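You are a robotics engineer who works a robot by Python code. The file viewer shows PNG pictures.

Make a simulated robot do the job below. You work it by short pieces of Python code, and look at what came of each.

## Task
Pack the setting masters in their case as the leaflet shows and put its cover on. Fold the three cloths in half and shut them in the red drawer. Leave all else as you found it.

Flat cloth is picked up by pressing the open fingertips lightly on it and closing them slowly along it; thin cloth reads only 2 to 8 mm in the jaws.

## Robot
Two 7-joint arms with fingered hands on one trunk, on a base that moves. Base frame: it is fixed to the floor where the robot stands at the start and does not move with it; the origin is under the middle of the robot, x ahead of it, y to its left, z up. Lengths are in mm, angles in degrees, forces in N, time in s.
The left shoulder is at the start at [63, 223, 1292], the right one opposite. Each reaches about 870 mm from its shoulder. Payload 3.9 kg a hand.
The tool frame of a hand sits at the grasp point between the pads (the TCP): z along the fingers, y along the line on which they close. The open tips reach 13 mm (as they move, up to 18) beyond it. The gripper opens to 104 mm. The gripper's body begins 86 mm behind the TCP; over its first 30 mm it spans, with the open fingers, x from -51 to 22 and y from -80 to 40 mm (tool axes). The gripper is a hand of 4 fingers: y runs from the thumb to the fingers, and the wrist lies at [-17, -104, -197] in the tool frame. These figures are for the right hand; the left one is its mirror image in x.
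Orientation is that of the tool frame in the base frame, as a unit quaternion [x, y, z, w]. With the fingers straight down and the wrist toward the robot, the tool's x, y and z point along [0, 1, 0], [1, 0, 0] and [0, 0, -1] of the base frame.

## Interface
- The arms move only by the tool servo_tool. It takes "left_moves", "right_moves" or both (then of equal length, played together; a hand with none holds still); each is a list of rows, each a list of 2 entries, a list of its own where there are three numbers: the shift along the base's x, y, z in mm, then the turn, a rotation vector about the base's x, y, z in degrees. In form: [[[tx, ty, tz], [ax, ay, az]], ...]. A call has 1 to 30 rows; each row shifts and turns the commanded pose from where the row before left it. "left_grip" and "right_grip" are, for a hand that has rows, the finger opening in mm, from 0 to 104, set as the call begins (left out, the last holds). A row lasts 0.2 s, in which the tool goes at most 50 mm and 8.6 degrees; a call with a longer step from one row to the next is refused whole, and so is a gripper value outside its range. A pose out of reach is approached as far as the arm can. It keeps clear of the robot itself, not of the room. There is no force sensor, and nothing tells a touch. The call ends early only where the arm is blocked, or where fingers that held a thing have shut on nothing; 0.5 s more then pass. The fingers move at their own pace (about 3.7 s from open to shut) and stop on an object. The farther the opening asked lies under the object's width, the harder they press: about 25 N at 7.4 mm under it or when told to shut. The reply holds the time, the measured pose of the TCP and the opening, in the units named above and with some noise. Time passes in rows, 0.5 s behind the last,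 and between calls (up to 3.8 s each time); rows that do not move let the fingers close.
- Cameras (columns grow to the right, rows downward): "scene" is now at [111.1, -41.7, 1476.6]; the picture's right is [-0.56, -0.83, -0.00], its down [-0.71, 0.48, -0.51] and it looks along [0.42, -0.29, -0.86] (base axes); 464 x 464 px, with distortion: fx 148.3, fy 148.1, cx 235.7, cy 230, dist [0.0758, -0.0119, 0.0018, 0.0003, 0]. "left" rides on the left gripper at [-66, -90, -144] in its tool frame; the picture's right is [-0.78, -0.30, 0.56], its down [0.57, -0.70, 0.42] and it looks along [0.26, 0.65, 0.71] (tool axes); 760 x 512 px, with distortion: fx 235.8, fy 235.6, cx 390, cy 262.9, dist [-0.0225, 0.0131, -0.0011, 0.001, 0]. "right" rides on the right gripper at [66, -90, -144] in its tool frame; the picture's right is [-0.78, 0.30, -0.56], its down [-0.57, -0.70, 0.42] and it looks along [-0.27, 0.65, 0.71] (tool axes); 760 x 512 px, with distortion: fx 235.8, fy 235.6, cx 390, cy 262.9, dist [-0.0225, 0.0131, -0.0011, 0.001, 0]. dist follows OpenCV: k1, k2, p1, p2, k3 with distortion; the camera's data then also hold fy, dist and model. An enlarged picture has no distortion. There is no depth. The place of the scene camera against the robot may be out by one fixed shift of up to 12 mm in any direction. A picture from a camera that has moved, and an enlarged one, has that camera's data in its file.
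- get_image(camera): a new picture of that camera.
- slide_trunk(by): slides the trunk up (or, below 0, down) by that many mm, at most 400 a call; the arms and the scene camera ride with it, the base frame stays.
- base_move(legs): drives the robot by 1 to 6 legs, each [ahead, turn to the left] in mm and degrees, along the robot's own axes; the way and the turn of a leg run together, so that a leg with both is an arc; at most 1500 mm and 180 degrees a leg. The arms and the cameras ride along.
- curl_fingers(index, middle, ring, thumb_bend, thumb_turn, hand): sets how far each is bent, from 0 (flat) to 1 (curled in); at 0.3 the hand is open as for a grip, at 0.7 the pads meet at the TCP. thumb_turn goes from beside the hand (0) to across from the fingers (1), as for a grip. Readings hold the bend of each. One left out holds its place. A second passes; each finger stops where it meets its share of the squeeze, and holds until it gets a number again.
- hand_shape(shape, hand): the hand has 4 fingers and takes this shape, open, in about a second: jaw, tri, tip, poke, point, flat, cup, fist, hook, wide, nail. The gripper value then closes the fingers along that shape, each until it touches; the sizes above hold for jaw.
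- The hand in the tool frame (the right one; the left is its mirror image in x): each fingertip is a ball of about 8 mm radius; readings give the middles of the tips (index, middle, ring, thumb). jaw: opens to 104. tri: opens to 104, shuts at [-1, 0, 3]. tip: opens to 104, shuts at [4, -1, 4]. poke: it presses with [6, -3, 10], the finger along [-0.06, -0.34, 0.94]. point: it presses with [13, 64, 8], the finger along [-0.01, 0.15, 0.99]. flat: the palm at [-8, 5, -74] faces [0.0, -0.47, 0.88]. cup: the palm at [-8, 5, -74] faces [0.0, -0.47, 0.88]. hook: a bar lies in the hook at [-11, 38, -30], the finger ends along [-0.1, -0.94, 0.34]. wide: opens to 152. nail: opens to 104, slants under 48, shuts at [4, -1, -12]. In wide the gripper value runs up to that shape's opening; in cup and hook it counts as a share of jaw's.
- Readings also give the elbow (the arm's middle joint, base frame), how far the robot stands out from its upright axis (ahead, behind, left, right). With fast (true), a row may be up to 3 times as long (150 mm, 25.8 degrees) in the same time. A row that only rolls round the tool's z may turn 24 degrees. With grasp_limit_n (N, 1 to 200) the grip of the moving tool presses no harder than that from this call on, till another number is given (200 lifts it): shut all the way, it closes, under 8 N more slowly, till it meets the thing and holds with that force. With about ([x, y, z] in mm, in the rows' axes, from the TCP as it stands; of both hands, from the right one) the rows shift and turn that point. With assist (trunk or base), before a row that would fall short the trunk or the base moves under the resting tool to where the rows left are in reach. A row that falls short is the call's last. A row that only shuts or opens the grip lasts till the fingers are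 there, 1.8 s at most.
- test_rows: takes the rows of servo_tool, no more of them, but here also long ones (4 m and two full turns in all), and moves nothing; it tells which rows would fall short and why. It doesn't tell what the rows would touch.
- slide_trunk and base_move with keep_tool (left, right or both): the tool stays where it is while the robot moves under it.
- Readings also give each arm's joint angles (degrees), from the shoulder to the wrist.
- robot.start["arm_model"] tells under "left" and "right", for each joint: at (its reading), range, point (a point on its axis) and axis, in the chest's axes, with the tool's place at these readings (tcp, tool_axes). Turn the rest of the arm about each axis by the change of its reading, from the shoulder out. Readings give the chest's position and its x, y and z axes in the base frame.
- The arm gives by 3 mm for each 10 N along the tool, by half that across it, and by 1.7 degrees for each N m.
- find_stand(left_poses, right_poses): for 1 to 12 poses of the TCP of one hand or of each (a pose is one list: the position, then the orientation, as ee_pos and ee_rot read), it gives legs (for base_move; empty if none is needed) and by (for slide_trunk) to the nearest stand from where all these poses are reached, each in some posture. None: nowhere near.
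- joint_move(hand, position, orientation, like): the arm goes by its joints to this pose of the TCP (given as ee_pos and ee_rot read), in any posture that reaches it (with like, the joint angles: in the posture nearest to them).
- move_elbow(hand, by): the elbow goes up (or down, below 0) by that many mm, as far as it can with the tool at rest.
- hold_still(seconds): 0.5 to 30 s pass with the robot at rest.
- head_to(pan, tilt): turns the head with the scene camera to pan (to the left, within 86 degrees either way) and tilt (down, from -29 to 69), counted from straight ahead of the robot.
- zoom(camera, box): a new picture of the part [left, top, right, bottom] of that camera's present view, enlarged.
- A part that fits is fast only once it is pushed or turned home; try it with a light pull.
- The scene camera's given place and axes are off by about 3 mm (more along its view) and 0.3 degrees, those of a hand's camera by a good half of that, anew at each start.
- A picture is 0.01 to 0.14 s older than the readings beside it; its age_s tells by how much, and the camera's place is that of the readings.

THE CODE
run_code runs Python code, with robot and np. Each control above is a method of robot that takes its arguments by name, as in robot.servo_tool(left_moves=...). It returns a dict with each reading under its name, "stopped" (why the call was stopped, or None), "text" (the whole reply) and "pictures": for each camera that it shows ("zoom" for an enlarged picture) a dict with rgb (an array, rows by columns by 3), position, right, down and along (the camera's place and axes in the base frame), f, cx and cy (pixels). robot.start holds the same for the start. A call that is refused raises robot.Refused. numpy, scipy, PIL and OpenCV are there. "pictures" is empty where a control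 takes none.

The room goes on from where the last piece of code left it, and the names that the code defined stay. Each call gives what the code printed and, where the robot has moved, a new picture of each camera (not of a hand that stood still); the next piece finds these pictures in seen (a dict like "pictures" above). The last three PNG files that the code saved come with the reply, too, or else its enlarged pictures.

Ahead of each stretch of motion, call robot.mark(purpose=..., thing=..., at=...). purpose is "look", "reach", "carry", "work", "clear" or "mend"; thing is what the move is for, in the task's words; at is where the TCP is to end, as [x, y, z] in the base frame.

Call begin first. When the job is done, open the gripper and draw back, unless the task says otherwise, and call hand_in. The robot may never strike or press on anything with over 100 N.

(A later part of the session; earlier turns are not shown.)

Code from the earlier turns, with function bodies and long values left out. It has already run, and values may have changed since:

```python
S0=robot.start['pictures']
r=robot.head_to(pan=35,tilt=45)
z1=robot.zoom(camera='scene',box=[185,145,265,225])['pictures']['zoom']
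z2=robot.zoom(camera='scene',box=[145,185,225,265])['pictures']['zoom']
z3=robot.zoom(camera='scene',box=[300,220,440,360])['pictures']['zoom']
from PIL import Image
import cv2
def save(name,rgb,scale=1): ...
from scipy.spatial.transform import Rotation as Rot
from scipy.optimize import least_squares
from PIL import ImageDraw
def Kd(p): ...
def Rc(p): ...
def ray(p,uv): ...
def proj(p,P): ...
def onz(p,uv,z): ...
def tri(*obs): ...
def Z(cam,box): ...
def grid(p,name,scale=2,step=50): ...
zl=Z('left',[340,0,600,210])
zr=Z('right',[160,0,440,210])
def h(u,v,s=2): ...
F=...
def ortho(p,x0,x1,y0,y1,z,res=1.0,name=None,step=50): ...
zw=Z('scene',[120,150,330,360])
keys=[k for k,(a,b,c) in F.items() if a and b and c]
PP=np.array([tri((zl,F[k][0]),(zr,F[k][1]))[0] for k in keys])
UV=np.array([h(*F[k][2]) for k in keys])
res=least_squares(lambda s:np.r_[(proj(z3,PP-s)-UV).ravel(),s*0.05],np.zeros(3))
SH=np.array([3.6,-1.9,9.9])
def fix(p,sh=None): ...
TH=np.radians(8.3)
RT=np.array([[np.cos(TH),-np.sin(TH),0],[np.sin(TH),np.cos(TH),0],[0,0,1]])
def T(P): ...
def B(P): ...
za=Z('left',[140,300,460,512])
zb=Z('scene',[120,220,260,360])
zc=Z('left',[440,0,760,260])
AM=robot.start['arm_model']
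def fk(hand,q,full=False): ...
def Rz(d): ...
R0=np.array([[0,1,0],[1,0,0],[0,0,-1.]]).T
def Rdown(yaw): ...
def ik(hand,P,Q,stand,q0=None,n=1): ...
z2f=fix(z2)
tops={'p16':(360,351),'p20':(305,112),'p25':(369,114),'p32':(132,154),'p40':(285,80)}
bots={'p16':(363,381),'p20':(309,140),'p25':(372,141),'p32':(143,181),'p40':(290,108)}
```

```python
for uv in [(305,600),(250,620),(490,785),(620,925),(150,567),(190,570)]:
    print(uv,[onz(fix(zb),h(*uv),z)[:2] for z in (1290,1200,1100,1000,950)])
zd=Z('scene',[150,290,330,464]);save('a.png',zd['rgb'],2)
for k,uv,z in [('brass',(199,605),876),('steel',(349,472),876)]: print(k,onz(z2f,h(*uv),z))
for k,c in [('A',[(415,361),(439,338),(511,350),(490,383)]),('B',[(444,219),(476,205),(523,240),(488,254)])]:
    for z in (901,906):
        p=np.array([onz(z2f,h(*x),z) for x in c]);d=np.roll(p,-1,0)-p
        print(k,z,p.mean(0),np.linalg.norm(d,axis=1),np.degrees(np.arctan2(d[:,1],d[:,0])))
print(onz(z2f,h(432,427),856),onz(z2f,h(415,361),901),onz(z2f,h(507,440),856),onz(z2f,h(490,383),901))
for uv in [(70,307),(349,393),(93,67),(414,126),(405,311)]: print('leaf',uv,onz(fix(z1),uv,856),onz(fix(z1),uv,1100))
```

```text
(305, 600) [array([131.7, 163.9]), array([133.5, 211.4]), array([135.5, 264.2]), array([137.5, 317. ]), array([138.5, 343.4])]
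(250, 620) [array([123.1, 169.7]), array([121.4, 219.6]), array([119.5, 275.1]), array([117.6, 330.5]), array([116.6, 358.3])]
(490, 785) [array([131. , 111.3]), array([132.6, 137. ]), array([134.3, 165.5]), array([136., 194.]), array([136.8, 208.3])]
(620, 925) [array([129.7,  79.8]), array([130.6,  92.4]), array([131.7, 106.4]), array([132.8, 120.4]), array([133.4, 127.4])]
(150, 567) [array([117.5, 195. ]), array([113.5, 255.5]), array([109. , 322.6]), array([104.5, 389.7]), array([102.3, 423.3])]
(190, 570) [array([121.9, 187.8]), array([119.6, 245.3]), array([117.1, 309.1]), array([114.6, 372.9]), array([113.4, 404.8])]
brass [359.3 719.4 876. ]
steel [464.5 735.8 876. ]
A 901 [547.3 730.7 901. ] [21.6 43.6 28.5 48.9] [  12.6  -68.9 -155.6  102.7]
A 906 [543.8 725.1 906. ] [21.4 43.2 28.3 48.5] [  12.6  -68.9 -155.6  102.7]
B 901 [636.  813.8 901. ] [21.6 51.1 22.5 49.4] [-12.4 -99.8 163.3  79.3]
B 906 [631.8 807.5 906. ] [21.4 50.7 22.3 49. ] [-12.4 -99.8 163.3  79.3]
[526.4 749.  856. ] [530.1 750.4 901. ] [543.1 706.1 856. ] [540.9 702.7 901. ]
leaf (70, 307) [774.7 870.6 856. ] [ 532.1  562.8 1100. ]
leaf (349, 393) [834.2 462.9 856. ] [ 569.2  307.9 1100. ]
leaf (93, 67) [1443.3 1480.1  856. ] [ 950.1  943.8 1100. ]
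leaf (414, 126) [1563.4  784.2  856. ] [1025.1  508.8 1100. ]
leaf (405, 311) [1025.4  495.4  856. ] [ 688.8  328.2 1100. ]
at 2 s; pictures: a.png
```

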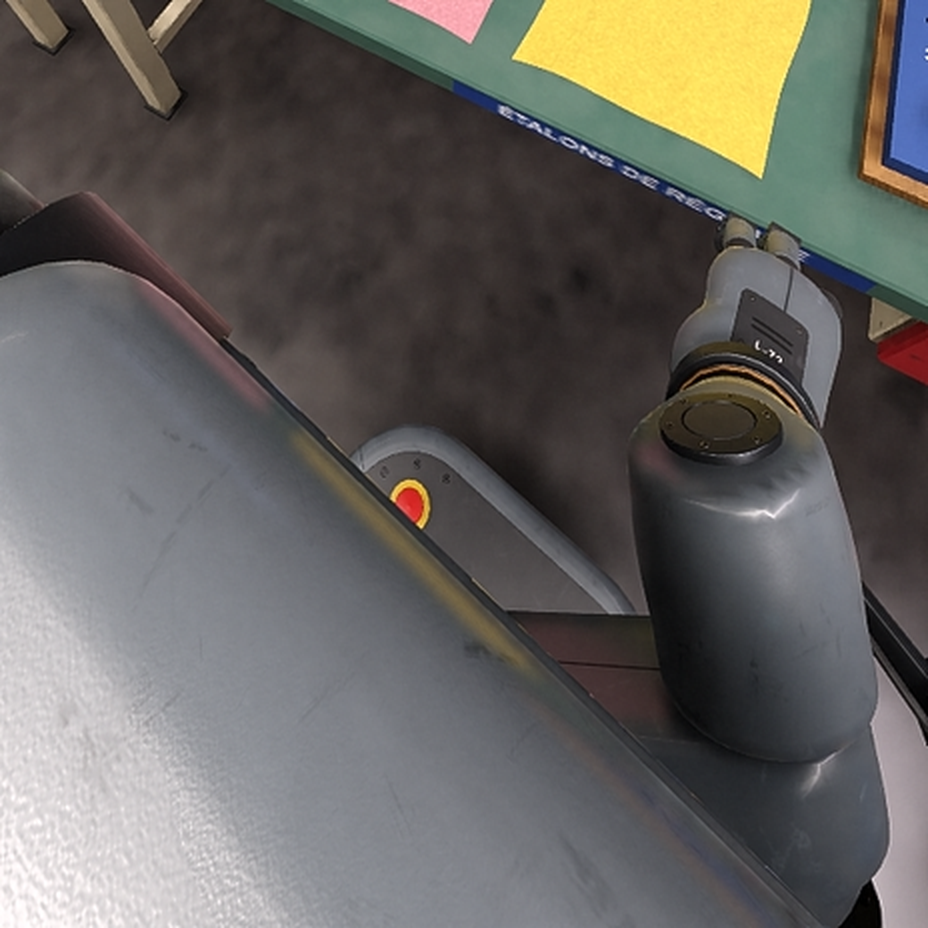

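```python
poses={'p16':(445,447,895,None),'p20':(679,749,895,None),'p25':(719,683,895,None),'p32':(509,850,895,None),'p40':(713,818,895,None),'brass':(359,719,870,None),'steel':(464,736,870,None),
'A':(544,725,895,13),'B':(632,807,895,-10),'h16':(640,-102,925,None),'h25':(653,-197,925,None),'h32':(660,-253,925,None),'h40':(668,-317,925,None),'s1':(574,-268,925,-81.7),'s2':(582,-329,925,-81.7),'peg1':(552,-125,905,None)}
def evalstand(st,verbose=False):
    x,y,hd,cz=st;Rb=Rz(hd);sh=np.array([x,y,cz])+Rb@[63,223,0];out={}
    for k,(px,py,pz,yaw) in poses.items():
        if yaw is None: yaw=np.degrees(np.arctan2(py-sh[1],px-sh[0]))-9
        w=np.array([px,py,pz])+Rdown(yaw)@[17,-104,-197]
        d=np.linalg.norm(w-sh)
        if verbose:
            e,q=ik('left',[px,py,pz],Rdown(yaw),st,q0=[40,60,-40,50,0,-30,30],n=6);print(k,'yaw %.0f d %.0f err %.1f'%(yaw,d,e),q)
        out[k]=d
    return out
for hd in (-10,-25,-40,-55):
  for u in (160,175):
    best=min((max(evalstand((*B([u,v,0])[:2],hd+8.3,1170)).values()),v) for v in range(-100,300,10));print(hd,u,best)
st=(*B([165,70,0])[:2],-40+8.3,1170);print(st);evalstand(st,True)
```

```text
-10 160 (np.float64(650.6509039123109), 40)
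-10 175 (np.float64(642.445230308333), 30)
-25 160 (np.float64(625.1364081252256), 60)
-25 175 (np.float64(617.1762838954289), 60)
-40 160 (np.float64(604.5965388478397), 110)
-40 175 (np.float64(599.126536555304), 110)
-55 160 (np.float64(591.1141933396735), 160)
-55 175 (np.float64(586.1313795792207), 160)
(np.float64(153.16682112631185), np.float64(93.08557839998845), -31.7, 1170)
p16 yaw 49 d 156 err 35.4 [ 153.1   73.9   83.9  142.   -53.6  -52.4 -140.4]
p20 yaw 46 d 520 err 0.0 [-43.2  45.3  56.8  89.3  42.5 -65.3  32.1]
p25 yaw 39 d 494 err 0.0 [-37.7  43.8  53.4  96.4  38.8 -69.3  31.7]
p32 yaw 64 d 535 err 0.0 [ -64.    40.7   70.3   66.2 -115.9   54.3 -165.1]
p40 yaw 47 d 595 err 0.0 [-38.5  60.9  50.8  62.7  52.8 -56.4  24.5]
brass yaw 77 d 386 err 0.0 [-50.9  -4.6  75.6 122.6  27.5 -73.9  36. ]
steel yaw 65 d 420 err 0.0 [-14.2 132.1 -96.  115.8 142.2  25.6  44.6]
A yaw 13 d 489 err 0.0 [  41.5  138.2 -128.9   81.8 -142.4  -35.8  -92.1]
B yaw -10 d 633 err 0.0 [-47.2  67.4  59.6  40.9 104.6 -71.8 -62.5]
h16 yaw -57 d 377 err 0.0 [ 32.4  52.6 -42.6 129.9  38.2 -76.1  43.1]
h25 yaw -63 d 458 err 0.0 [ 45.7  39.1 -49.  111.9  40.1 -74.1  37.5]
h32 yaw -65 d 508 err 0.0 [ 55.9  34.3 -55.7 100.1  44.5 -68.5  36.8]
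h40 yaw -68 d 566 err 0.0 [ 64.9  25.2 -59.7  83.5  49.  -63.2  32.5]
s1 yaw -82 d 486 err 0.0 [ 53.5  29.5 -55.3 106.1  46.8 -70.   26.5]
s2 yaw -82 d 542 err 0.0 [ 63.6  22.7 -60.6  91.   51.1 -64.1  26.3]
peg1 yaw -68 d 347 err 0.0 [ 31.3  46.5 -50.9 135.2  31.5 -77.4  41.6]
at 2 s; pictures: none, as the robot has not moved
```

```python
V1={'parts':z2,'leaf':z1,'case':z3,'wide':zw}
V1['cloth']=Z('scene',[200,215,320,335])
V1['r_handle']=Z('right',[230,220,520,400]); V1['r_drawer']=Z('right',[70,110,330,310]); V1['r_cover']=Z('right',[300,0,460,130]); V1['l_cover']=Z('left',[290,0,480,160]); V1['l_drawer']=zc
V1['r_holes']=Z('right',[240,0,400,160]);V1['l_holes']=Z('left',[345,70,465,200]);V1['l_holes2']=Z('left',[430,0,590,100])
save('a.png',V1['r_handle']['rgb']);save('b.png',V1['r_drawer']['rgb']);save('c.png',V1['l_cover']['rgb'])
st=(*B([168,140,0])[:2],-50+8.3,1255);print(st);evalstand(st,True)
```

```text
(np.float64(146.0304644234506), np.float64(162.78545223781924), -41.7, 1255)
p16 yaw 48 d 189 err 14.3 [ 154.7  103.6   85.3  142.   -31.1  -73.6 -159.6]
p20 yaw 45 d 500 err 0.0 [-52.9  32.4  50.6  93.8  36.5 -53.7  42.6]
p25 yaw 37 d 477 err 0.0 [-52.6  35.2  45.   99.8  34.6 -54.1  45.8]
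p32 yaw 64 d 515 err 0.0 [ -7.   25.9 114.   83.2   1.3 -73.1  -8.7]
p40 yaw 46 d 572 err 0.0 [-53.5  49.2  44.2  71.7  51.2 -43.5  39.5]
brass yaw 79 d 383 err 0.0 [-64.  -19.3  57.6 121.3  17.9 -56.3  52.1]
steel yaw 66 d 412 err 0.0 [-64.   -1.4  52.3 114.9  22.2 -54.6  52.6]
A yaw 13 d 471 err 0.0 [ -11.5  114.7 -111.4  106.4  109.9   57.5   34.9]
B yaw -10 d 609 err 0.0 [-64.   89.7 -46.7  57.1  69.3  57.9  56.2]
h16 yaw -62 d 414 err 0.0 [ 26.5  53.3 -47.  119.7  30.1 -64.   44.3]
h25 yaw -66 d 495 err 0.0 [ 39.1  38.8 -50.  100.7  34.1 -63.3  35.8]
h32 yaw -68 d 545 err 0.0 [ 49.7  33.6 -56.4  87.8  39.5 -58.2  34.5]
h40 yaw -71 d 603 err 0.0 [ 59.   22.9 -58.8  68.3  45.3 -53.3  27.6]
s1 yaw -82 d 525 err 0.0 [ 47.5  29.  -56.6  93.6  39.5 -60.4  26.8]
s2 yaw -82 d 581 err 0.0 [ 57.   20.5 -60.   76.4  44.6 -55.4  24.3]
peg1 yaw -72 d 395 err 0.0 [ 27.4  47.9 -55.8 122.9  24.3 -64.1  43.3]
at 2 s; pictures: a.png, b.png, c.png
```

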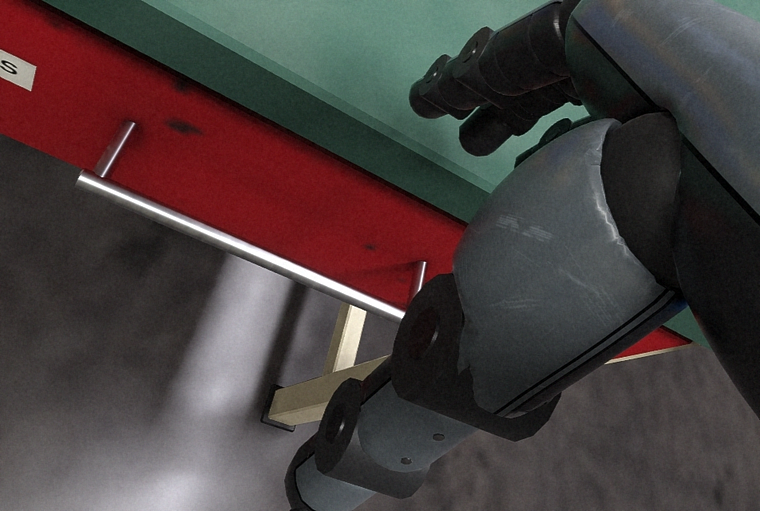

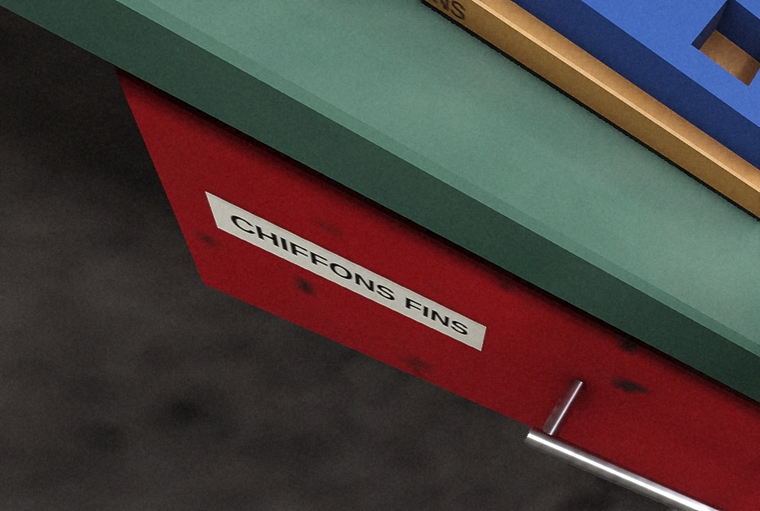

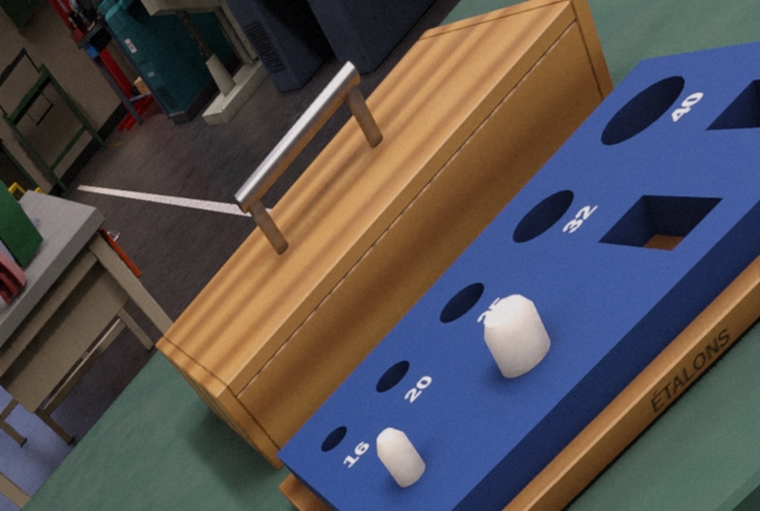

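```python
def ikc(hand,P,Q,stand,q0):
    x,y,hd,cz=stand;Rb=Rz(hd);Pl=Rb.T@(np.array(P)-[x,y,cz]);Ql=Rb.T@Q
    lo,hi=np.array(AM[hand]['range']).T;s=np.clip(np.array(q0,float),lo+1.1,hi-1.1)
    def f(q):
        p,r=fk(hand,q);m=np.minimum(q-lo,hi-q)
        return np.r_[p-Pl,300*Rot.from_matrix(r@Ql.T).as_rotvec(),0.02*(q-s),0.03*np.maximum(0,20-m)]
    r=least_squares(f,s,bounds=(lo+1,hi-1),max_nfev=40)
    el=np.array([x,y,cz])+Rb@fk(hand,r.x,True)[2][3]
    return np.linalg.norm(r.fun[:6]),r.x,el
for (u,v,hd,cz) in [(170,110,-40,1235),(170,125,-45,1240),(175,80,-30,1220)]:
    st=(*B([u,v,0])[:2],hd+8.3,cz);sh=np.array([st[0],st[1],cz])+Rz(st[2])@[63,223,0];print(np.array(st),sh)
    for k in ['p20','p40','p32','brass','steel','A','B','h40','s2']:
        px,py,pz,yaw=poses[k];a=np.degrees(np.arctan2(py-sh[1],px-sh[0]));rr=np.hypot(px-sh[0],py-sh[1])
        if yaw is None: yaw=a-9
        q=[26,53,-47,119,30,-64,44]
        for t in np.linspace(0,1,9):
            aa=np.radians(-50+(a+50)*t);r_=490+(rr-490)*t**3
            e,q,el=ikc('left',[sh[0]+r_*np.cos(aa),sh[1]+r_*np.sin(aa),970+(pz-970)*t**6],Rdown(-60+(yaw+60)*t),st,q)
        print('  ',k,'%.0f %.1f'%(yaw,e),q,T(el))
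```

```text
[ 152.3  133.4  -31.7 1235. ] [ 323.1  290.  1235. ]
   p20 43 0.0 [-47.7  43.1  45.3  93.4  39.4 -55.4  41.2] [ 347.3  502.6 1108.2]
   p40 45 0.0 [-40.5  55.4  42.2  70.4  49.2 -49.6  32.6] [ 415.2  505.  1127.3]
   p32 63 0.0 [-50.5  26.9  61.9  91.   36.3 -59.   35.3] [ 276.5  475.5 1083.3]
   brass 76 0.0 [-51.9 -13.   64.7 123.9  18.7 -64.3  40. ] [ 158.3  322.5 1041.4]
   steel 63 0.0 [-51.3   3.8  58.1 116.5  22.7 -63.1  39.9] [ 199.5  394.7 1046.6]
   A 13 0.0 [-52.2  19.1  64.3 107.2  65.2 -61.6 -16.3] [ 242.6  455.  1075.1]
   B -10 0.0 [-43.1  53.   60.5  59.1  92.3 -67.3 -55.5] [ 397.8  511.1 1134. ]
   h40 -69 0.0 [ 62.7  12.5 -58.7  65.2  44.8 -56.   24.5] [ 571.5   44.7 1119. ]
   s2 -82 0.0 [ 60.9  11.3 -61.2  74.3  46.1 -57.5  20.6] [ 564.7   45.4 1108.5]
[ 150.2  148.2  -36.7 1240. ] [ 334.   289.4 1240. ]
   p20 44 0.0 [-49.3  36.5  49.8  94.5  37.3 -56.5  40.3] [ 349.8  494.7 1102.3]
   p40 45 0.0 [-45.8  50.6  46.5  72.   48.3 -49.1  34.2] [ 415.8  505.1 1131.7]
   p32 64 0.0 [-51.   21.2  66.2  91.3  34.8 -59.5  34.4] [ 284.   467.  1080.3]
   brass 78 0.0 [-51.3 -18.1  68.7 123.5  18.2 -63.5  40.2] [ 167.1  314.4 1046.1]
   steel 65 0.0 [-51.1  -2.   62.1 116.6  21.7 -62.9  39.4] [ 207.5  383.9 1047.2]
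   A 13 0.0 [-52.5  13.1  68.5 107.5  64.8 -62.7 -18.4] [ 249.5  445.1 1072.7]
   B -10 0.0 [-46.9  47.7  65.4  60.3  91.4 -67.6 -56.1] [ 400.1  508.7 1134.3]
   h40 -70 0.0 [ 60.4  17.3 -57.1  67.3  44.2 -56.   25.3] [ 581.5   45.5 1119.6]
   s2 -82 0.0 [ 58.9  15.7 -59.8  75.8  45.  -57.5  22.3] [ 573.6   44.8 1109.6]
[ 161.6  104.4  -21.7 1220. ] [ 302.6  288.3 1220. ]
   p20 42 0.0 [-38.4  52.6  38.2  91.   41.8 -56.9  38.5] [ 345.8  504.3 1095.9]
   p40 43 0.0 [-27.2  63.6  31.6  67.   51.4 -51.   29.2] [ 415.4  502.2 1116.3]
   p32 61 0.0 [-47.4  38.5  54.3  89.9  39.6 -58.8  36. ] [ 266.   488.3 1083.3]
   brass 74 0.0 [-51.1  -2.3  58.8 124.6  20.5 -66.7  38.9] [ 144.4  337.2 1025.8]
   steel 61 0.0 [-50.6  15.9  51.4 116.3  25.6 -63.9  41. ] [ 186.1  414.8 1042.6]
   A 13 0.0 [-50.3  31.5  57.  106.2  66.9 -60.2 -12.5] [ 232.2  471.8 1076.2]
   B -10 0.0 [-30.9  61.9  50.7  56.   90.9 -69.  -54.8] [ 397.8  509.4 1123.4]
   h40 -68 0.0 [ 67.    3.4 -61.1  62.3  46.2 -56.6  23.4] [ 554.4   42.7 1114.4]
   s2 -82 0.0 [ 65.9   3.7 -64.9  72.5  49.9 -57.3  18.6] [ 553.5   46.1 1107.9]
at 2 s; pictures: none, as the robot has not moved
```

```python
from scipy.spatial.transform import Slerp
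ST={}
def upd(r):
    for k,v in r.items():
        if k not in('pictures','text'): ST[k]=v
    if r.get('stopped'): print('STOPPED:',r['stopped'])
    return r
upd(robot.start); upd(r if 'left_ee_pos' in r else robot.start)
def pose(hand): return np.array(ST[hand+'_ee_pos'],float),Rot.from_quat(ST[hand+'_ee_rot']).as_matrix()
def yawof(R): return np.degrees(np.arctan2(R[1,1],R[0,1]))
def dense(P0,Q0,wps,blend=40):
    # wps: list of (P,R or None[,blend]); polyline with rounded corners
    Ps=[np.array(P0,float)]+[np.array(w[0],float) for w in wps];Qs=[Q0]+[w[1] for w in wps];bl=[0]+[w[2] if len(w)>2 else blend for w in wps]
    L=np.r_[0,np.cumsum([max(np.linalg.norm(b-a),1e-3) for a,b in zip(Ps,Ps[1:])])]
    ki=[i for i,q in enumerate(Qs) if q is not None];ks=[L[i] for i in ki];kq=[Qs[i] for i in ki]
    if ki[-1]!=len(Ps)-1: ks.append(L[-1]);kq.append(kq[-1])
    s=np.linspace(0,L[-1],800);A=np.array(Ps);X=np.stack([np.interp(s,L,A[:,j]) for j in range(3)],1)
    for i in range(1,len(Ps)-1):
        d=min(bl[i],(L[i]-L[i-1])*.5,(L[i+1]-L[i])*.5)
        if d<.5: continue
        a=A[i]+(A[i-1]-A[i])/(L[i]-L[i-1])*d;b=A[i]+(A[i+1]-A[i])/(L[i+1]-L[i])*d
        m=(s>L[i]-d)&(s<L[i]+d);t=((s[m]-L[i]+d)/(2*d))[:,None];X[m]=(1-t)**2*a+2*t*(1-t)*A[i]+t*t*b
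    return X,Slerp(ks,Rot.from_matrix(np.array(kq)))(np.clip(s,0,ks[-1]))
def timing(X,Q,v,w,acc,v0,v1):
    ds=np.maximum(np.linalg.norm(np.diff(X,axis=0),axis=1),np.degrees((Q[1:]*Q[:-1].inv()).magnitude())*v/w)+1e-9
    s=np.r_[0,np.cumsum(ds)];m=(s[1:]+s[:-1])/2
    vv=np.minimum(v,np.minimum(np.sqrt(v0**2+2*acc*m),np.sqrt(v1**2+2*acc*(s[-1]-m))))
    return np.r_[0,np.cumsum(ds/vv)]
def sample(X,Q,t,n):
    tt=np.linspace(0,t[-1],n+1);P=np.stack([np.interp(tt,t,X[:,j]) for j in range(3)],1);R=Slerp(t,Q)(np.clip(tt,0,t[-1]))
    return [[(P[i+1]-P[i]).round(3).tolist(),np.degrees((R[i+1]*R[i].inv()).as_rotvec()).round(3).tolist()] for i in range(n)]
def plan(left=None,right=None,v=46,w=8,acc=12,v0=4,v1=3,blend=40,nmin=1,start=None):
    D={}
    for hnd,wp in(('left',left),('right',right)):
        if wp: X,Q=dense(*(start[hnd] if start else pose(hnd)),wp,blend);D[hnd]=(X,Q,timing(X,Q,v,w,acc,v0,v1))
    n=max(nmin,int(np.ceil(max(d[2][-1] for d in D.values()))))
    return {hnd+'_moves':sample(*d,n) for hnd,d in D.items()}
def run(rows,**kw):
    n=len(next(iter(rows.values())));k=int(np.ceil(n/30));cut=np.linspace(0,n,k+1).round().astype(int)
    for a,b in zip(cut,cut[1:]):
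        r=upd(robot.servo_tool(**{h_:m[a:b] for h_,m in rows.items()},**kw))
        if r.get('stopped'): break
    return r
def test(rows):
    n=len(next(iter(rows.values())));g=int(np.ceil(n/30));out={}
    for h_,m in rows.items():
        o=[]
        for i in range(0,n,g):
            R=Rot.identity()
            for x in m[i:i+g]: R=Rot.from_rotvec(np.radians(x[1]))*R
            o.append([np.sum([x[0] for x in m[i:i+g]],0).tolist(),np.degrees(R.as_rotvec()).tolist()])
        out[h_]=o
    r=robot.test_rows(**out);print(n,'rows:',r['text']);return r
def show(hand=None):
    for hd in ([hand] if hand else ['left','right']):
        P,R=pose(hd);print(hd,P,'yaw %.1f'%yawof(R),'z-axis',np.round(R[:,2]*57.3,1)[:2],'gap',ST[hd+'_finger_gap'],'q',ST[hd+'_joint angles'],'elbow',ST[hd+'_elbow'])
    print('base',ST['robot x, y, heading'],'chest',ST['chest position'],'t',ST['time'])
rows=plan(left=[([385,0,985],Rdown(0))],right=[([425,-440,965],None),([554,-319,1005],Rdown(82))])
test(rows)
```

```text
14 rows: every row is in reach
left fingertips at the last pose, as now bent (base frame): [[444.0, -12.0, 982.0], [445.0, 11.0, 981.0], [445.0, 35.0, 985.0], [325.0, 0.0, 984.0]]
right fingertips at the last pose, as now bent (base frame): [[550.0, -259.0, 1002.0], [573.0, -261.0, 1001.0], [597.0, -265.0, 1005.0], [546.0, -378.0, 1004.0]]
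at 2 s; pictures: scene
```

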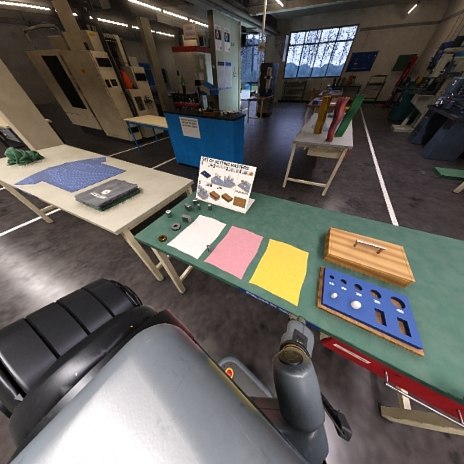

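```python
robot.mark(purpose='reach',thing='setting master 16',at=[385,0,985])
upd(robot.hand_shape(shape='tri',hand='left'))
print(ST['left_fingertips'],ST['left_bend'])
r=run(rows,left_grip=50)
show();print(ST['left_fingertips'],ST['left_bend'],ST['stands out'])
```

```text
[[-12.2, 59.0, 2.7], [11.0, 59.7, 3.7], [30.2, -7.9, -50.8], [0.5, -60.4, 0.8]] [0.3, 0.3, 0.93, 0.3, 0.98]
left [384.6   0.1 985.5] yaw 0.0 z-axis [-0.2  0. ] gap 50.0 q [-3.8, 3.5, -55.2, 127.4, -30.2, -97.5, 43.2] elbow [67.0, 216.0, 1000.1]
right [ 553.5 -319.1 1005.1] yaw 82.0 z-axis [0.2 0.1] gap 103.7 q [30.0, 65.5, -23.4, 91.9, 103.4, -79.4, -62.9] elbow [205.1, -468.0, 1201.0]
base [-1.5, 1.0, 0.2] chest [-0.2, -0.3, 1290.1] t 6.9
[[-10.4, 32.0, 4.7], [10.7, 33.4, 3.9], [29.9, -7.1, -52.8], [0.4, -33.9, 2.6]] [0.51, 0.51, 0.95, 0.51, 1.0] [610.0, 240.0, 300.0, 540.0]
at 7 s; pictures: scene, right, left
```

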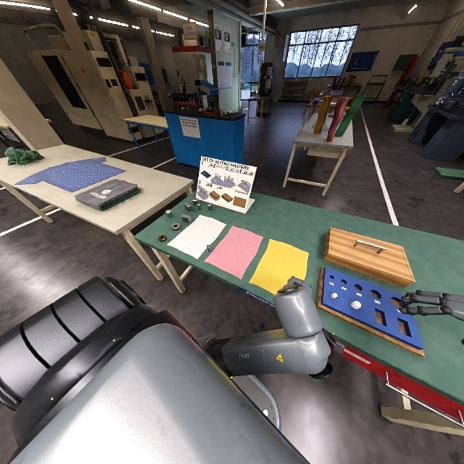

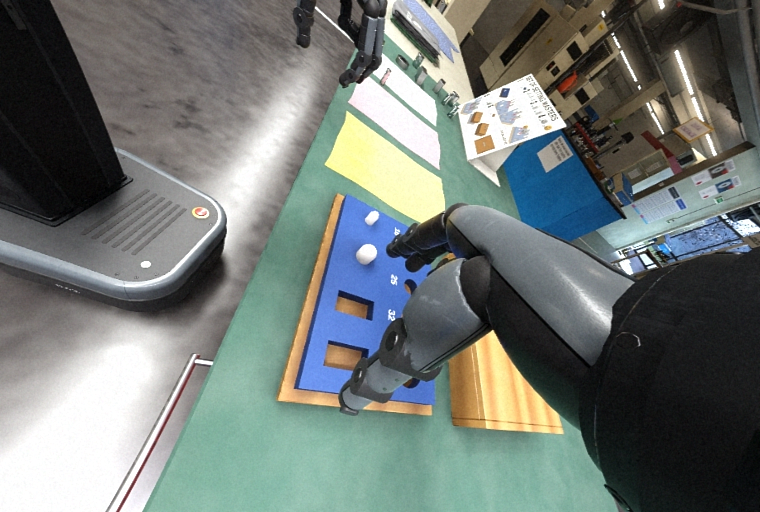

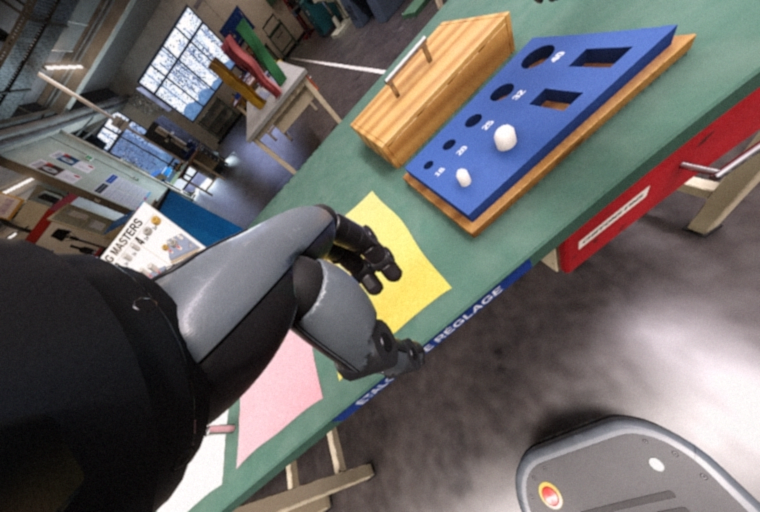

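```python
S2=dict(seen)
V2={'l_case':Z('left',[400,20,700,240]),'l_a':Z('left',[410,90,540,200]),'l_b':Z('left',[490,30,650,130]),'l_cover':Z('left',[340,0,530,170]),
'r_case':Z('right',[270,185,460,425]),'r_pegs':Z('right',[320,190,430,290]),'r_slots':Z('right',[300,280,420,400]),'r_cover':Z('right',[420,320,580,450]),'r_parts':Z('right',[360,30,480,130]),'r_handle':Z('right',[90,340,260,512]),'s_case':Z('scene',[310,255,430,365])}
save('a.png',V2['l_case']['rgb']);save('b.png',V2['r_case']['rgb']);save('c.png',V2['r_parts']['rgb'])
print('column',[onz(S2['right'],uv,z) for uv in[(130,180),(58,222)] for z in (200,250)])
```

```text
column [array([-93.1, 139.6, 200. ]), array([-63.1, 111.2, 250. ]), array([-95.9, -80.9, 200. ]), array([-65.8, -97.7, 250. ])]
at 7 s; pictures: a.png, b.png, c.png
```

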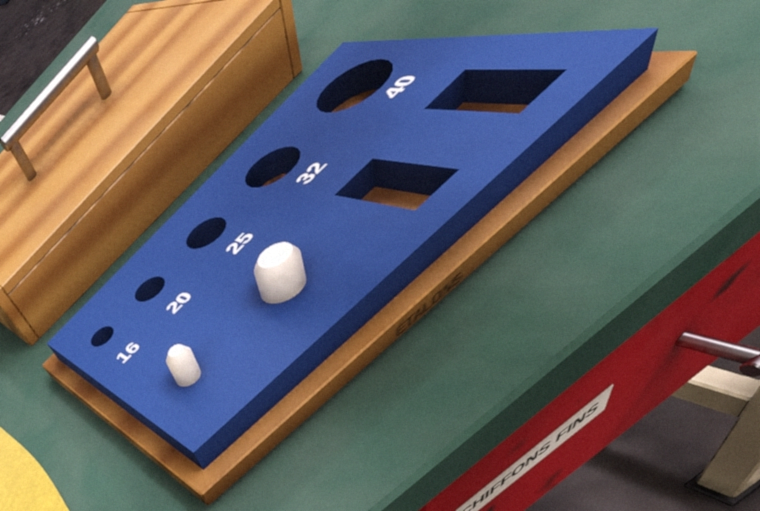

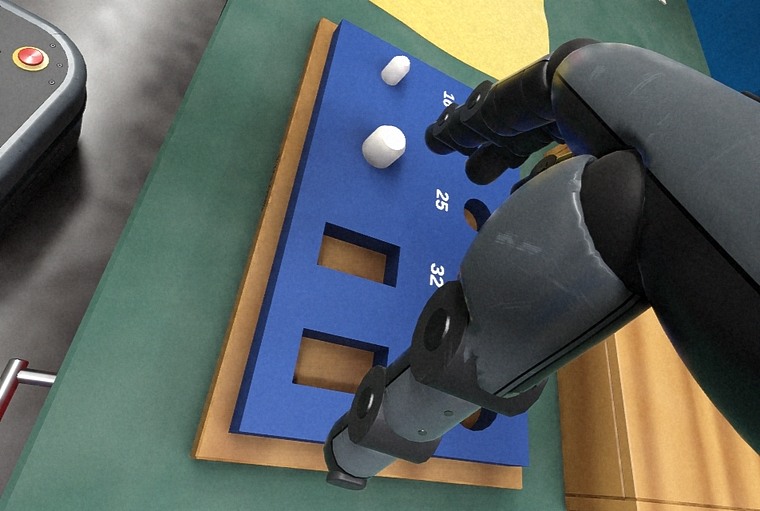

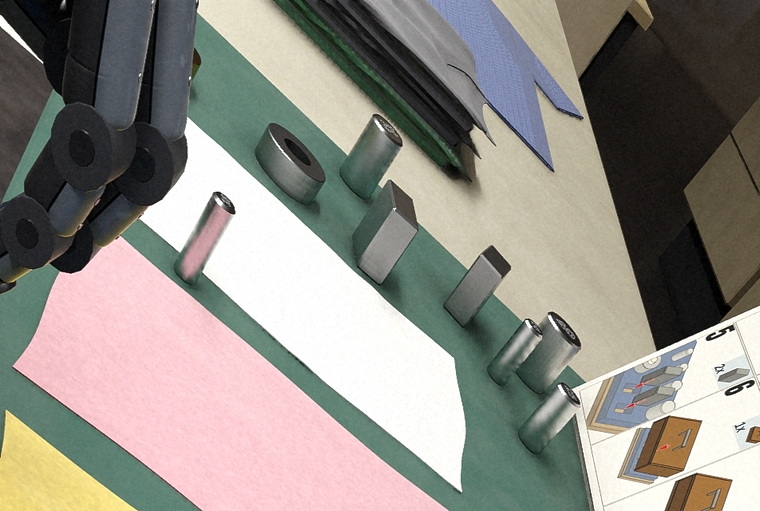

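```python
robot.mark(purpose='reach',thing='setting master 16',at=[425,416,985])
r=upd(robot.base_move(legs=[[0,44],[211,0]]));show()
```

```text
left [433.1 419.8 983.7] yaw 44.2 z-axis [-0.4 -0.3] gap 50.0 q [-3.7, 3.4, -55.2, 127.3, -30.2, -97.5, 43.1] elbow [52.0, 351.2, 999.9]
right [ 776.2  308.6 1002.9] yaw 126.4 z-axis [-0.2 -0.2] gap 103.7 q [30.4, 65.2, -23.5, 91.6, 103.4, -79.8, -63.0] elbow [627.0, -42.9, 1201.1]
base [155.4, 149.4, 44.2] chest [157.7, 152.7, 1290.0] t 10.4
at 10 s; pictures: scene, right, left
```

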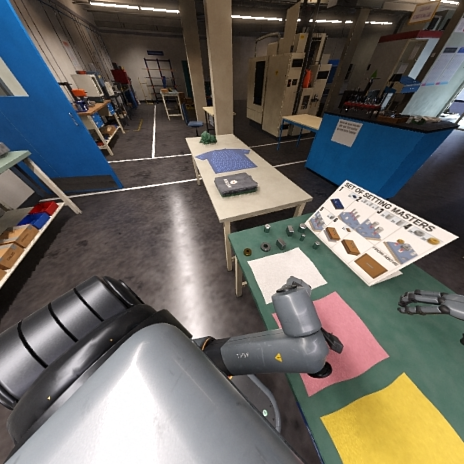

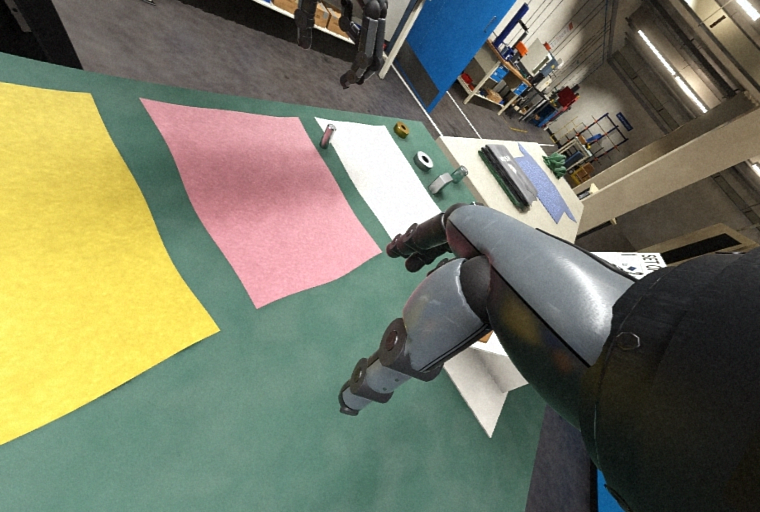

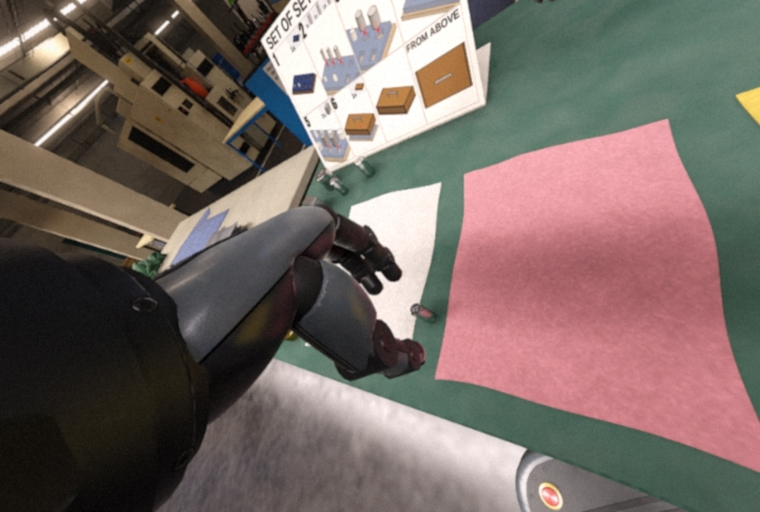

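```python
S3=dict(seen)
g=robot.get_image(camera='left');print([k for k in g.keys()]);upd(g);show()
V3={'l':Z('left',[355,255,485,385]),'r':Z('right',[290,100,390,186]),'s':Z('scene',[240,205,320,285]),'leaf':Z('scene',[300,170,464,300]),'r2':Z('right',[370,110,490,200]),'l2':Z('left',[290,130,420,220])}
save('a.png',V3['l']['rgb']);save('b.png',V3['r']['rgb']);save('c.png',V3['s']['rgb'],2)
print(V3['l']['position'],S3['left']['position'])
```

```text
['stopped', 'text', 'taken', 'pictures']
left [433.1 419.8 983.7] yaw 44.2 z-axis [-0.4 -0.3] gap 50.0 q [-3.7, 3.4, -55.2, 127.3, -30.2, -97.5, 43.1] elbow [52.0, 351.2, 999.9]
right [ 776.2  308.6 1002.9] yaw 126.4 z-axis [-0.2 -0.2] gap 103.7 q [30.4, 65.2, -23.5, 91.6, 103.4, -79.8, -63.0] elbow [627.0, -42.9, 1201.1]
base [155.4, 149.4, 44.2] chest [157.7, 152.7, 1290.0] t 10.4
[ 417.1  309.7 1128.2] [ 417.1  309.7 1128.2]
at 10 s; pictures: a.png, b.png, c.png
```

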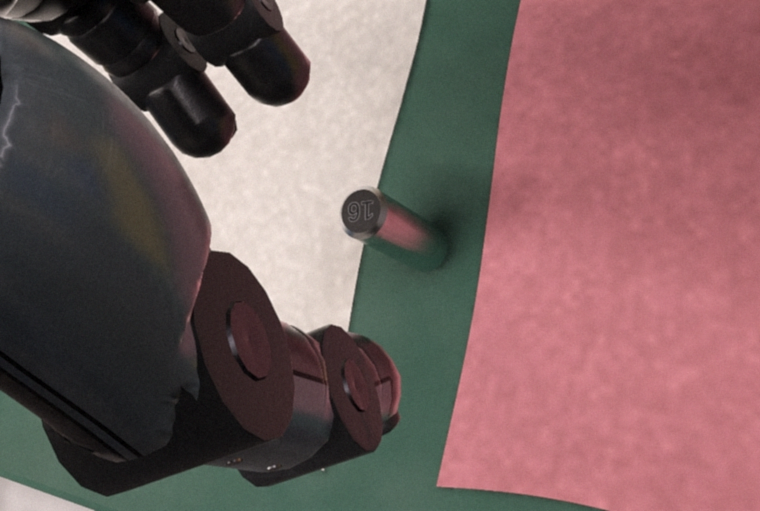

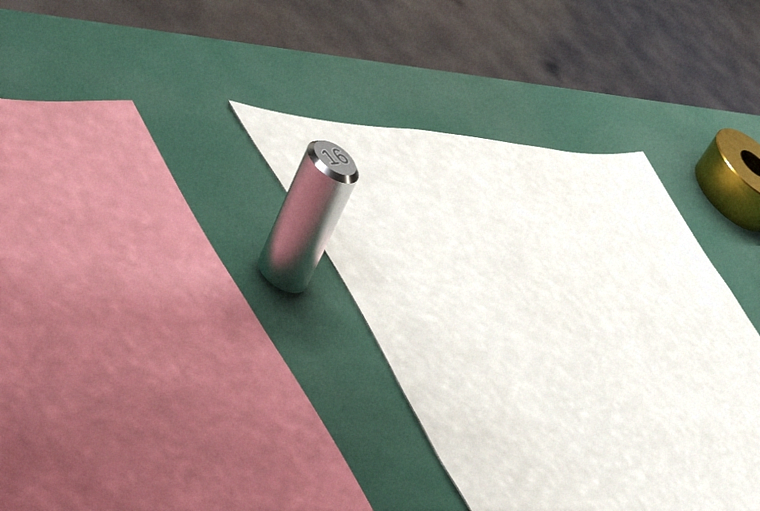

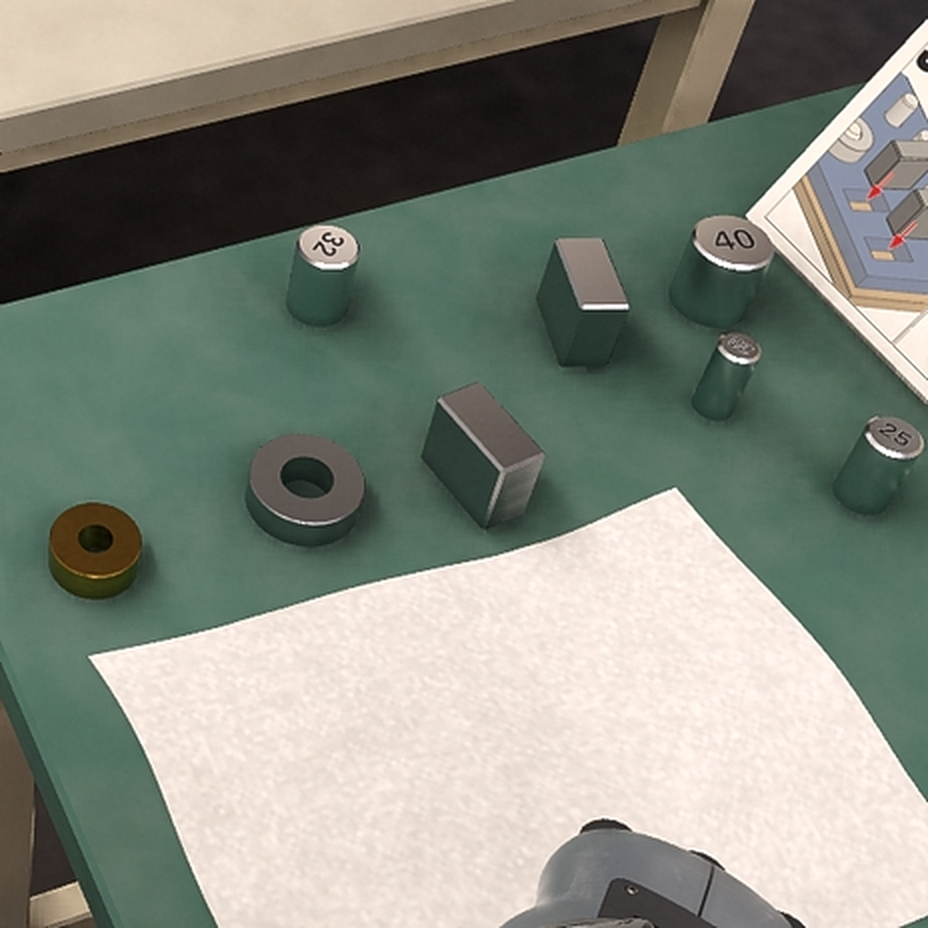

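```python
print('top',tri((V3['l'],(360,211)),(V3['r'],(334,157))), onz(V3['l'],(360,211),906),onz(V3['r'],(334,157),906))
print('pink corner',tri((V3['l'],(438,487)),(V3['r'],(133,101))))
print(tri((S3['left'],(668,120)),(S3['right'],(256,308))),tri((S3['left'],(464,174)),(S3['right'],(382,252))))
def circ(c,r,n=(0,0,1),N=72):
    n=np.array(n,float);n/=np.linalg.norm(n);a=np.cross(n,[0,1,0]);a/=np.linalg.norm(a);b=np.cross(n,a);t=np.linspace(0,2*np.pi,N+1)[:,None]
    return np.array(c,float)+r*(np.cos(t)*a+np.sin(t)*b)
def draw(p,curves,name,scale=1,crop=None,cols=[(255,0,0),(255,255,0),(0,255,255),(255,0,255),(0,255,0)],gain=1):
    im=Image.fromarray(np.clip(255*(p['rgb']/255.)**(1/gain),0,255).astype('uint8'));o=np.zeros(2)
    if crop: im=im.crop(crop);o=np.array(crop[:2])
    im=im.resize((int(im.width*scale),int(im.height*scale)),Image.BICUBIC);D=ImageDraw.Draw(im)
    for i,c in enumerate(curves):
        uv=(np.atleast_2d(proj(p,c))-o+.5)*scale-.5
        for u,v in uv: D.ellipse([u-.7,v-.7,u+.7,v+.7],fill=cols[i%len(cols)])
    if name: im.save(name)
    return im
def plugc(b,r,n=(0,0,1),H=50,c=1.5):
    n=np.array(n,float);n/=np.linalg.norm(n);b=np.array(b,float)
    return [circ(b+n*c,r,n),circ(b+n*(H-c),r,n),circ(b+n*H,r-c,n)]
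P=tri((V3['l'],(360,211)),(V3['r'],(334,157)))[0]
draw(V3['l'],plugc(P-[0,0,50],8),'a.png',3,(300,150,500,300));draw(V3['r'],plugc(P-[0,0,50],8),'b.png',3,(220,120,420,320))
```

```text
top (array([452.1, 455. , 899.9]), [1.5, 1.5]) [450.7 449.5 906. ] [459.4 450.7 906. ]
pink corner (array([387.5, 430.5, 857. ]), [2.0, 2.0])
(array([708.9, 258.4, 855.4]), [0.3, 0.3]) (array([683.2, 468.6, 855.1]), [0.0, 0.0])
at 10 s; pictures: a.png, b.png
```

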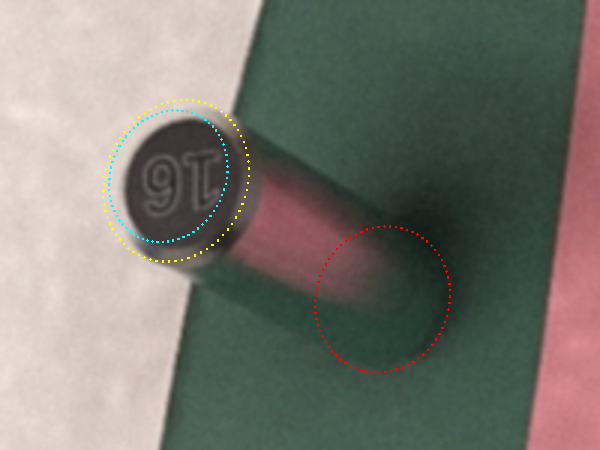

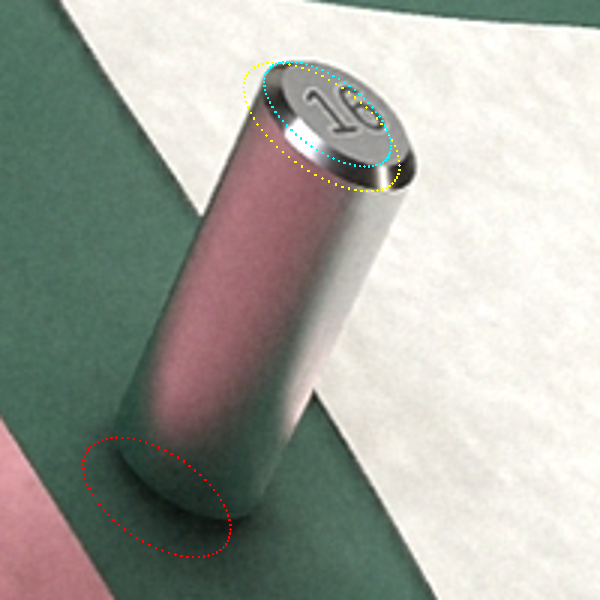

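```python
from scipy.ndimage import map_coordinates, gaussian_filter
def edge_search(p,uv,nrm,rng,sig=1.0):
    if '_g' not in p: p['_g']=[gaussian_filter(np.sqrt(p['rgb'][...,c].astype(float)+4)*12,sig) for c in range(3)]
    t=np.arange(-rng-1,rng+1.01,.25);tan=np.stack([-nrm[:,1],nrm[:,0]],1);G=0
    pr=[]
    for g in p['_g']:
        a=0
        for o in(-1.5,0,1.5):
            Q=uv[:,None]+t[None,:,None]*nrm[:,None]+o*tan[:,None];a=a+map_coordinates(g,[Q[...,1],Q[...,0]],order=1,mode='nearest')/3
        pr.append(a)
    pr=np.array(pr);G=np.linalg.norm(pr[:,:,4:]-pr[:,:,:-4],axis=0);tt=t[2:-2]
    loc=np.zeros_like(G,bool);loc[:,1:-1]=(G[:,1:-1]>=G[:,:-2])&(G[:,1:-1]>=G[:,2:])
    sc=np.where(loc,np.minimum(G,25)*np.exp(-.5*(tt/(rng*.7))**2)+G*1e-3,0);i=sc.argmax(1);k=np.arange(len(uv))
    H,W=p['rgb'].shape[:2];ok=(sc[k,i]>1.5)&(uv[:,0]>2)&(uv[:,0]<W-3)&(uv[:,1]>2)&(uv[:,1]<H-3)
    return tt[i],np.where(ok,np.minimum(G[k,i]/8,1),0)
def efit(model,x0,rngs=(10,6,3,2),prior=None,verbose=True,masks=None):
    # model(x,ref) -> list of (picture, Nx3 polyline)
    x=np.array(x0,float);x00=x.copy()
    for rng in rngs:
        ref=x.copy();obs=[]
        for p,C in model(x,ref):
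            uv=proj(p,C);tg=np.gradient(uv,axis=0);tg/=np.linalg.norm(tg,axis=1)[:,None]+1e-9;n=np.stack([-tg[:,1],tg[:,0]],1)
            d,wt=edge_search(p,uv,n,rng)
            if p.get('mask') is not None:
                wt=wt*(map_coordinates(p['mask'].astype(float),[uv[:,1],uv[:,0]],order=0,mode='nearest')<.5)
            obs.append((uv+d[:,None]*n,n,wt))
        def f(x):
            r=[((proj(p,C)-o[0])*o[1]).sum(1)*o[2] for (p,C),o in zip(model(x,ref),obs)]
            if prior is not None: r.append(np.repeat((x-x00)/np.array(prior,float)/5,25))
            return np.concatenate(r)
        s=least_squares(f,x,loss='cauchy',f_scale=max(.6,rng/6),x_scale=1.0);x=s.x
    W=np.concatenate([o[2] for o in obs]);r=s.fun[:len(W)][W>.2]
    if verbose: print('fit n=%d/%d med %.2f px'%(len(r),len(W),np.median(np.abs(r))),np.round(x,2).tolist())
    return x
def drawm(model,x,pics,name='a.png',scale=2,pad=30,gain=1.2):
    ims=[]
    for p in pics:
        cs=[C for q,C in model(x,x) if q['rgb'] is p['rgb']];qs=[q for q,C in model(x,x) if q['rgb'] is p['rgb']]
        uv=proj(qs[0],np.vstack(cs));H,W=p['rgb'].shape[:2]
        cr=[int(max(0,uv[:,0].min()-pad)),int(max(0,uv[:,1].min()-pad)),int(min(W,uv[:,0].max()+pad)),int(min(H,uv[:,1].max()+pad))]
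        s=min(scale,1400/len(pics)/(cr[2]-cr[0]),900/(cr[3]-cr[1]));ims.append(draw(qs[0],cs,None,s,cr,gain=gain))
    I=Image.new('RGB',(sum(i.width for i in ims),max(i.height for i in ims)));o=0
    for i in ims: I.paste(i,(o,0));o+=i.width
    I.save(name)
def cyl(p,b,n,r,H,c,parts='stb',z0=None,z1=None):
    n=np.array(n,float);n/=np.linalg.norm(n);b=np.array(b,float);w=np.array(p['position'])-b;w-=n*(w@n);D=np.linalg.norm(w);w/=D;s=np.cross(n,w);a=np.arccos(r/D);out=[]
    arc=lambda z,rr,t:b+n*z+rr*(np.cos(t)[:,None]*w+np.sin(t)[:,None]*s)
    if 's' in parts:
        zz=np.linspace(c+.7 if z0 is None else z0,H-c-.7 if z1 is None else z1,30)[:,None]
        for sg in(1,-1): out.append((p,b+n*zz+r*(np.cos(a)*w+sg*np.sin(a)*s)))
    if 't' in parts: out.append((p,arc(H,r-c,np.linspace(-np.pi,np.pi,50))))
    if 'f' in parts: out.append((p,arc(H-c,r,np.linspace(-a,a,25))))
    if 'b' in parts: out.append((p,arc(c,r,np.linspace(-a,a,30))))
    return out
for cam in 'lr':
    m=lambda x,ref:cyl(V3[cam],x[:3],(0,0,1),8,x[3],x[4],'stbf')
    x0=[*onz(V3[cam],(360,211) if cam=='l' else (334,157),901)[:2],855,46,1.7]
    x=efit(m,x0,prior=[9,9,3,5,1]);drawm(m,x,[V3[cam]],cam+'.png',3)
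```

```text
fit n=149/165 med 0.25 px [452.35, 455.35, 849.14, 47.47, 1.58]
fit n=162/165 med 0.20 px [452.44, 456.34, 855.7, 45.02, 1.53]
at 10 s; pictures: l.png, r.png
```

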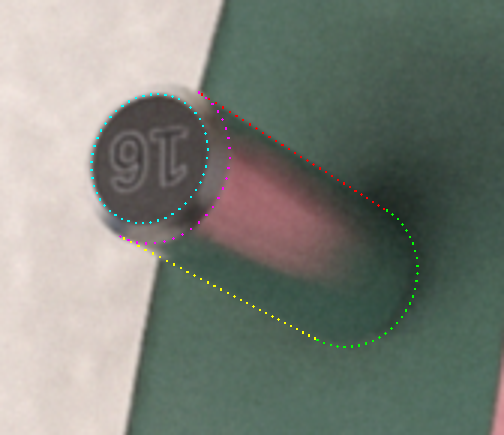

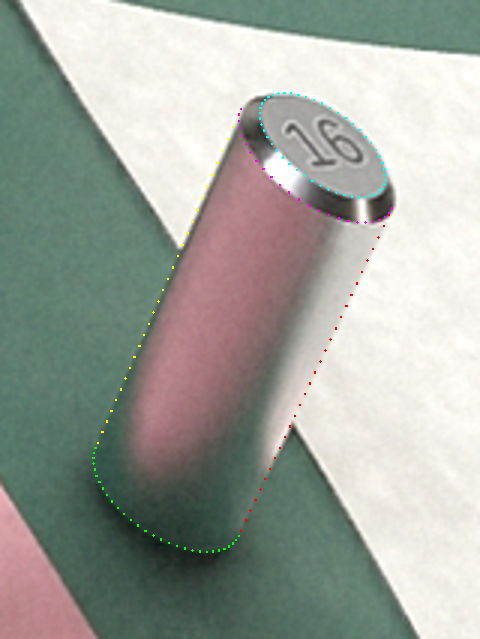

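```python
ZT=855.5
m=lambda x,ref:cyl(V3['l'],[x[0],x[1],ZT],(0,0,1),8,45,1.5,'stf')
x=efit(m,[451,451]);P16=np.array([*x,ZT])
R=Rdown(44);G=P16+[0,0,38]-R@[0.7,1.0,0];print(G)
robot.mark(purpose='reach',thing='setting master 16',at=G.tolist())
r=run(plan(left=[(G+[0,0,35],R),(G,R)]),left_grip=36);show('left');print(ST['left_fingertips'])
def zat(cam,P,half=55,pic=None,aspect=None):
    p=pic or robot.get_image(camera=cam)['pictures'][cam];u,v=proj(p,P);H,W=p['rgb'].shape[:2]
    hx=half*W/H;u=np.clip(u,hx,W-hx);v=np.clip(v,half,H-half)
    return Z(cam,[round(u-hx),round(v-half),round(u+hx),round(v+half)])
a=zat('left',P16+[0,0,25]);b=zat('right',P16+[0,0,30],43);save('a.png',a['rgb']);save('b.png',b['rgb'])
```

```text
fit n=128/135 med 0.51 px [451.77, 452.95]
[451.5 451.8 893.5]
left [448.2 448.6 895.1] yaw 44.2 z-axis [0.1 0.3] gap 36.5 q [0.4, 14.9, -54.2, 116.5, -21.8, -83.3, 55.4] elbow [27.0, 408.0, 1004.9]
base [155.3, 149.4, 44.2] chest [153.4, 148.5, 1290.2] t 11.8
[[-9.2, 26.3, 3.9], [11.0, 25.6, 3.8], [29.9, -7.0, -53.6], [0.8, -26.7, 2.8]]
at 12 s; pictures: scene, right, left, a.png, b.png
```

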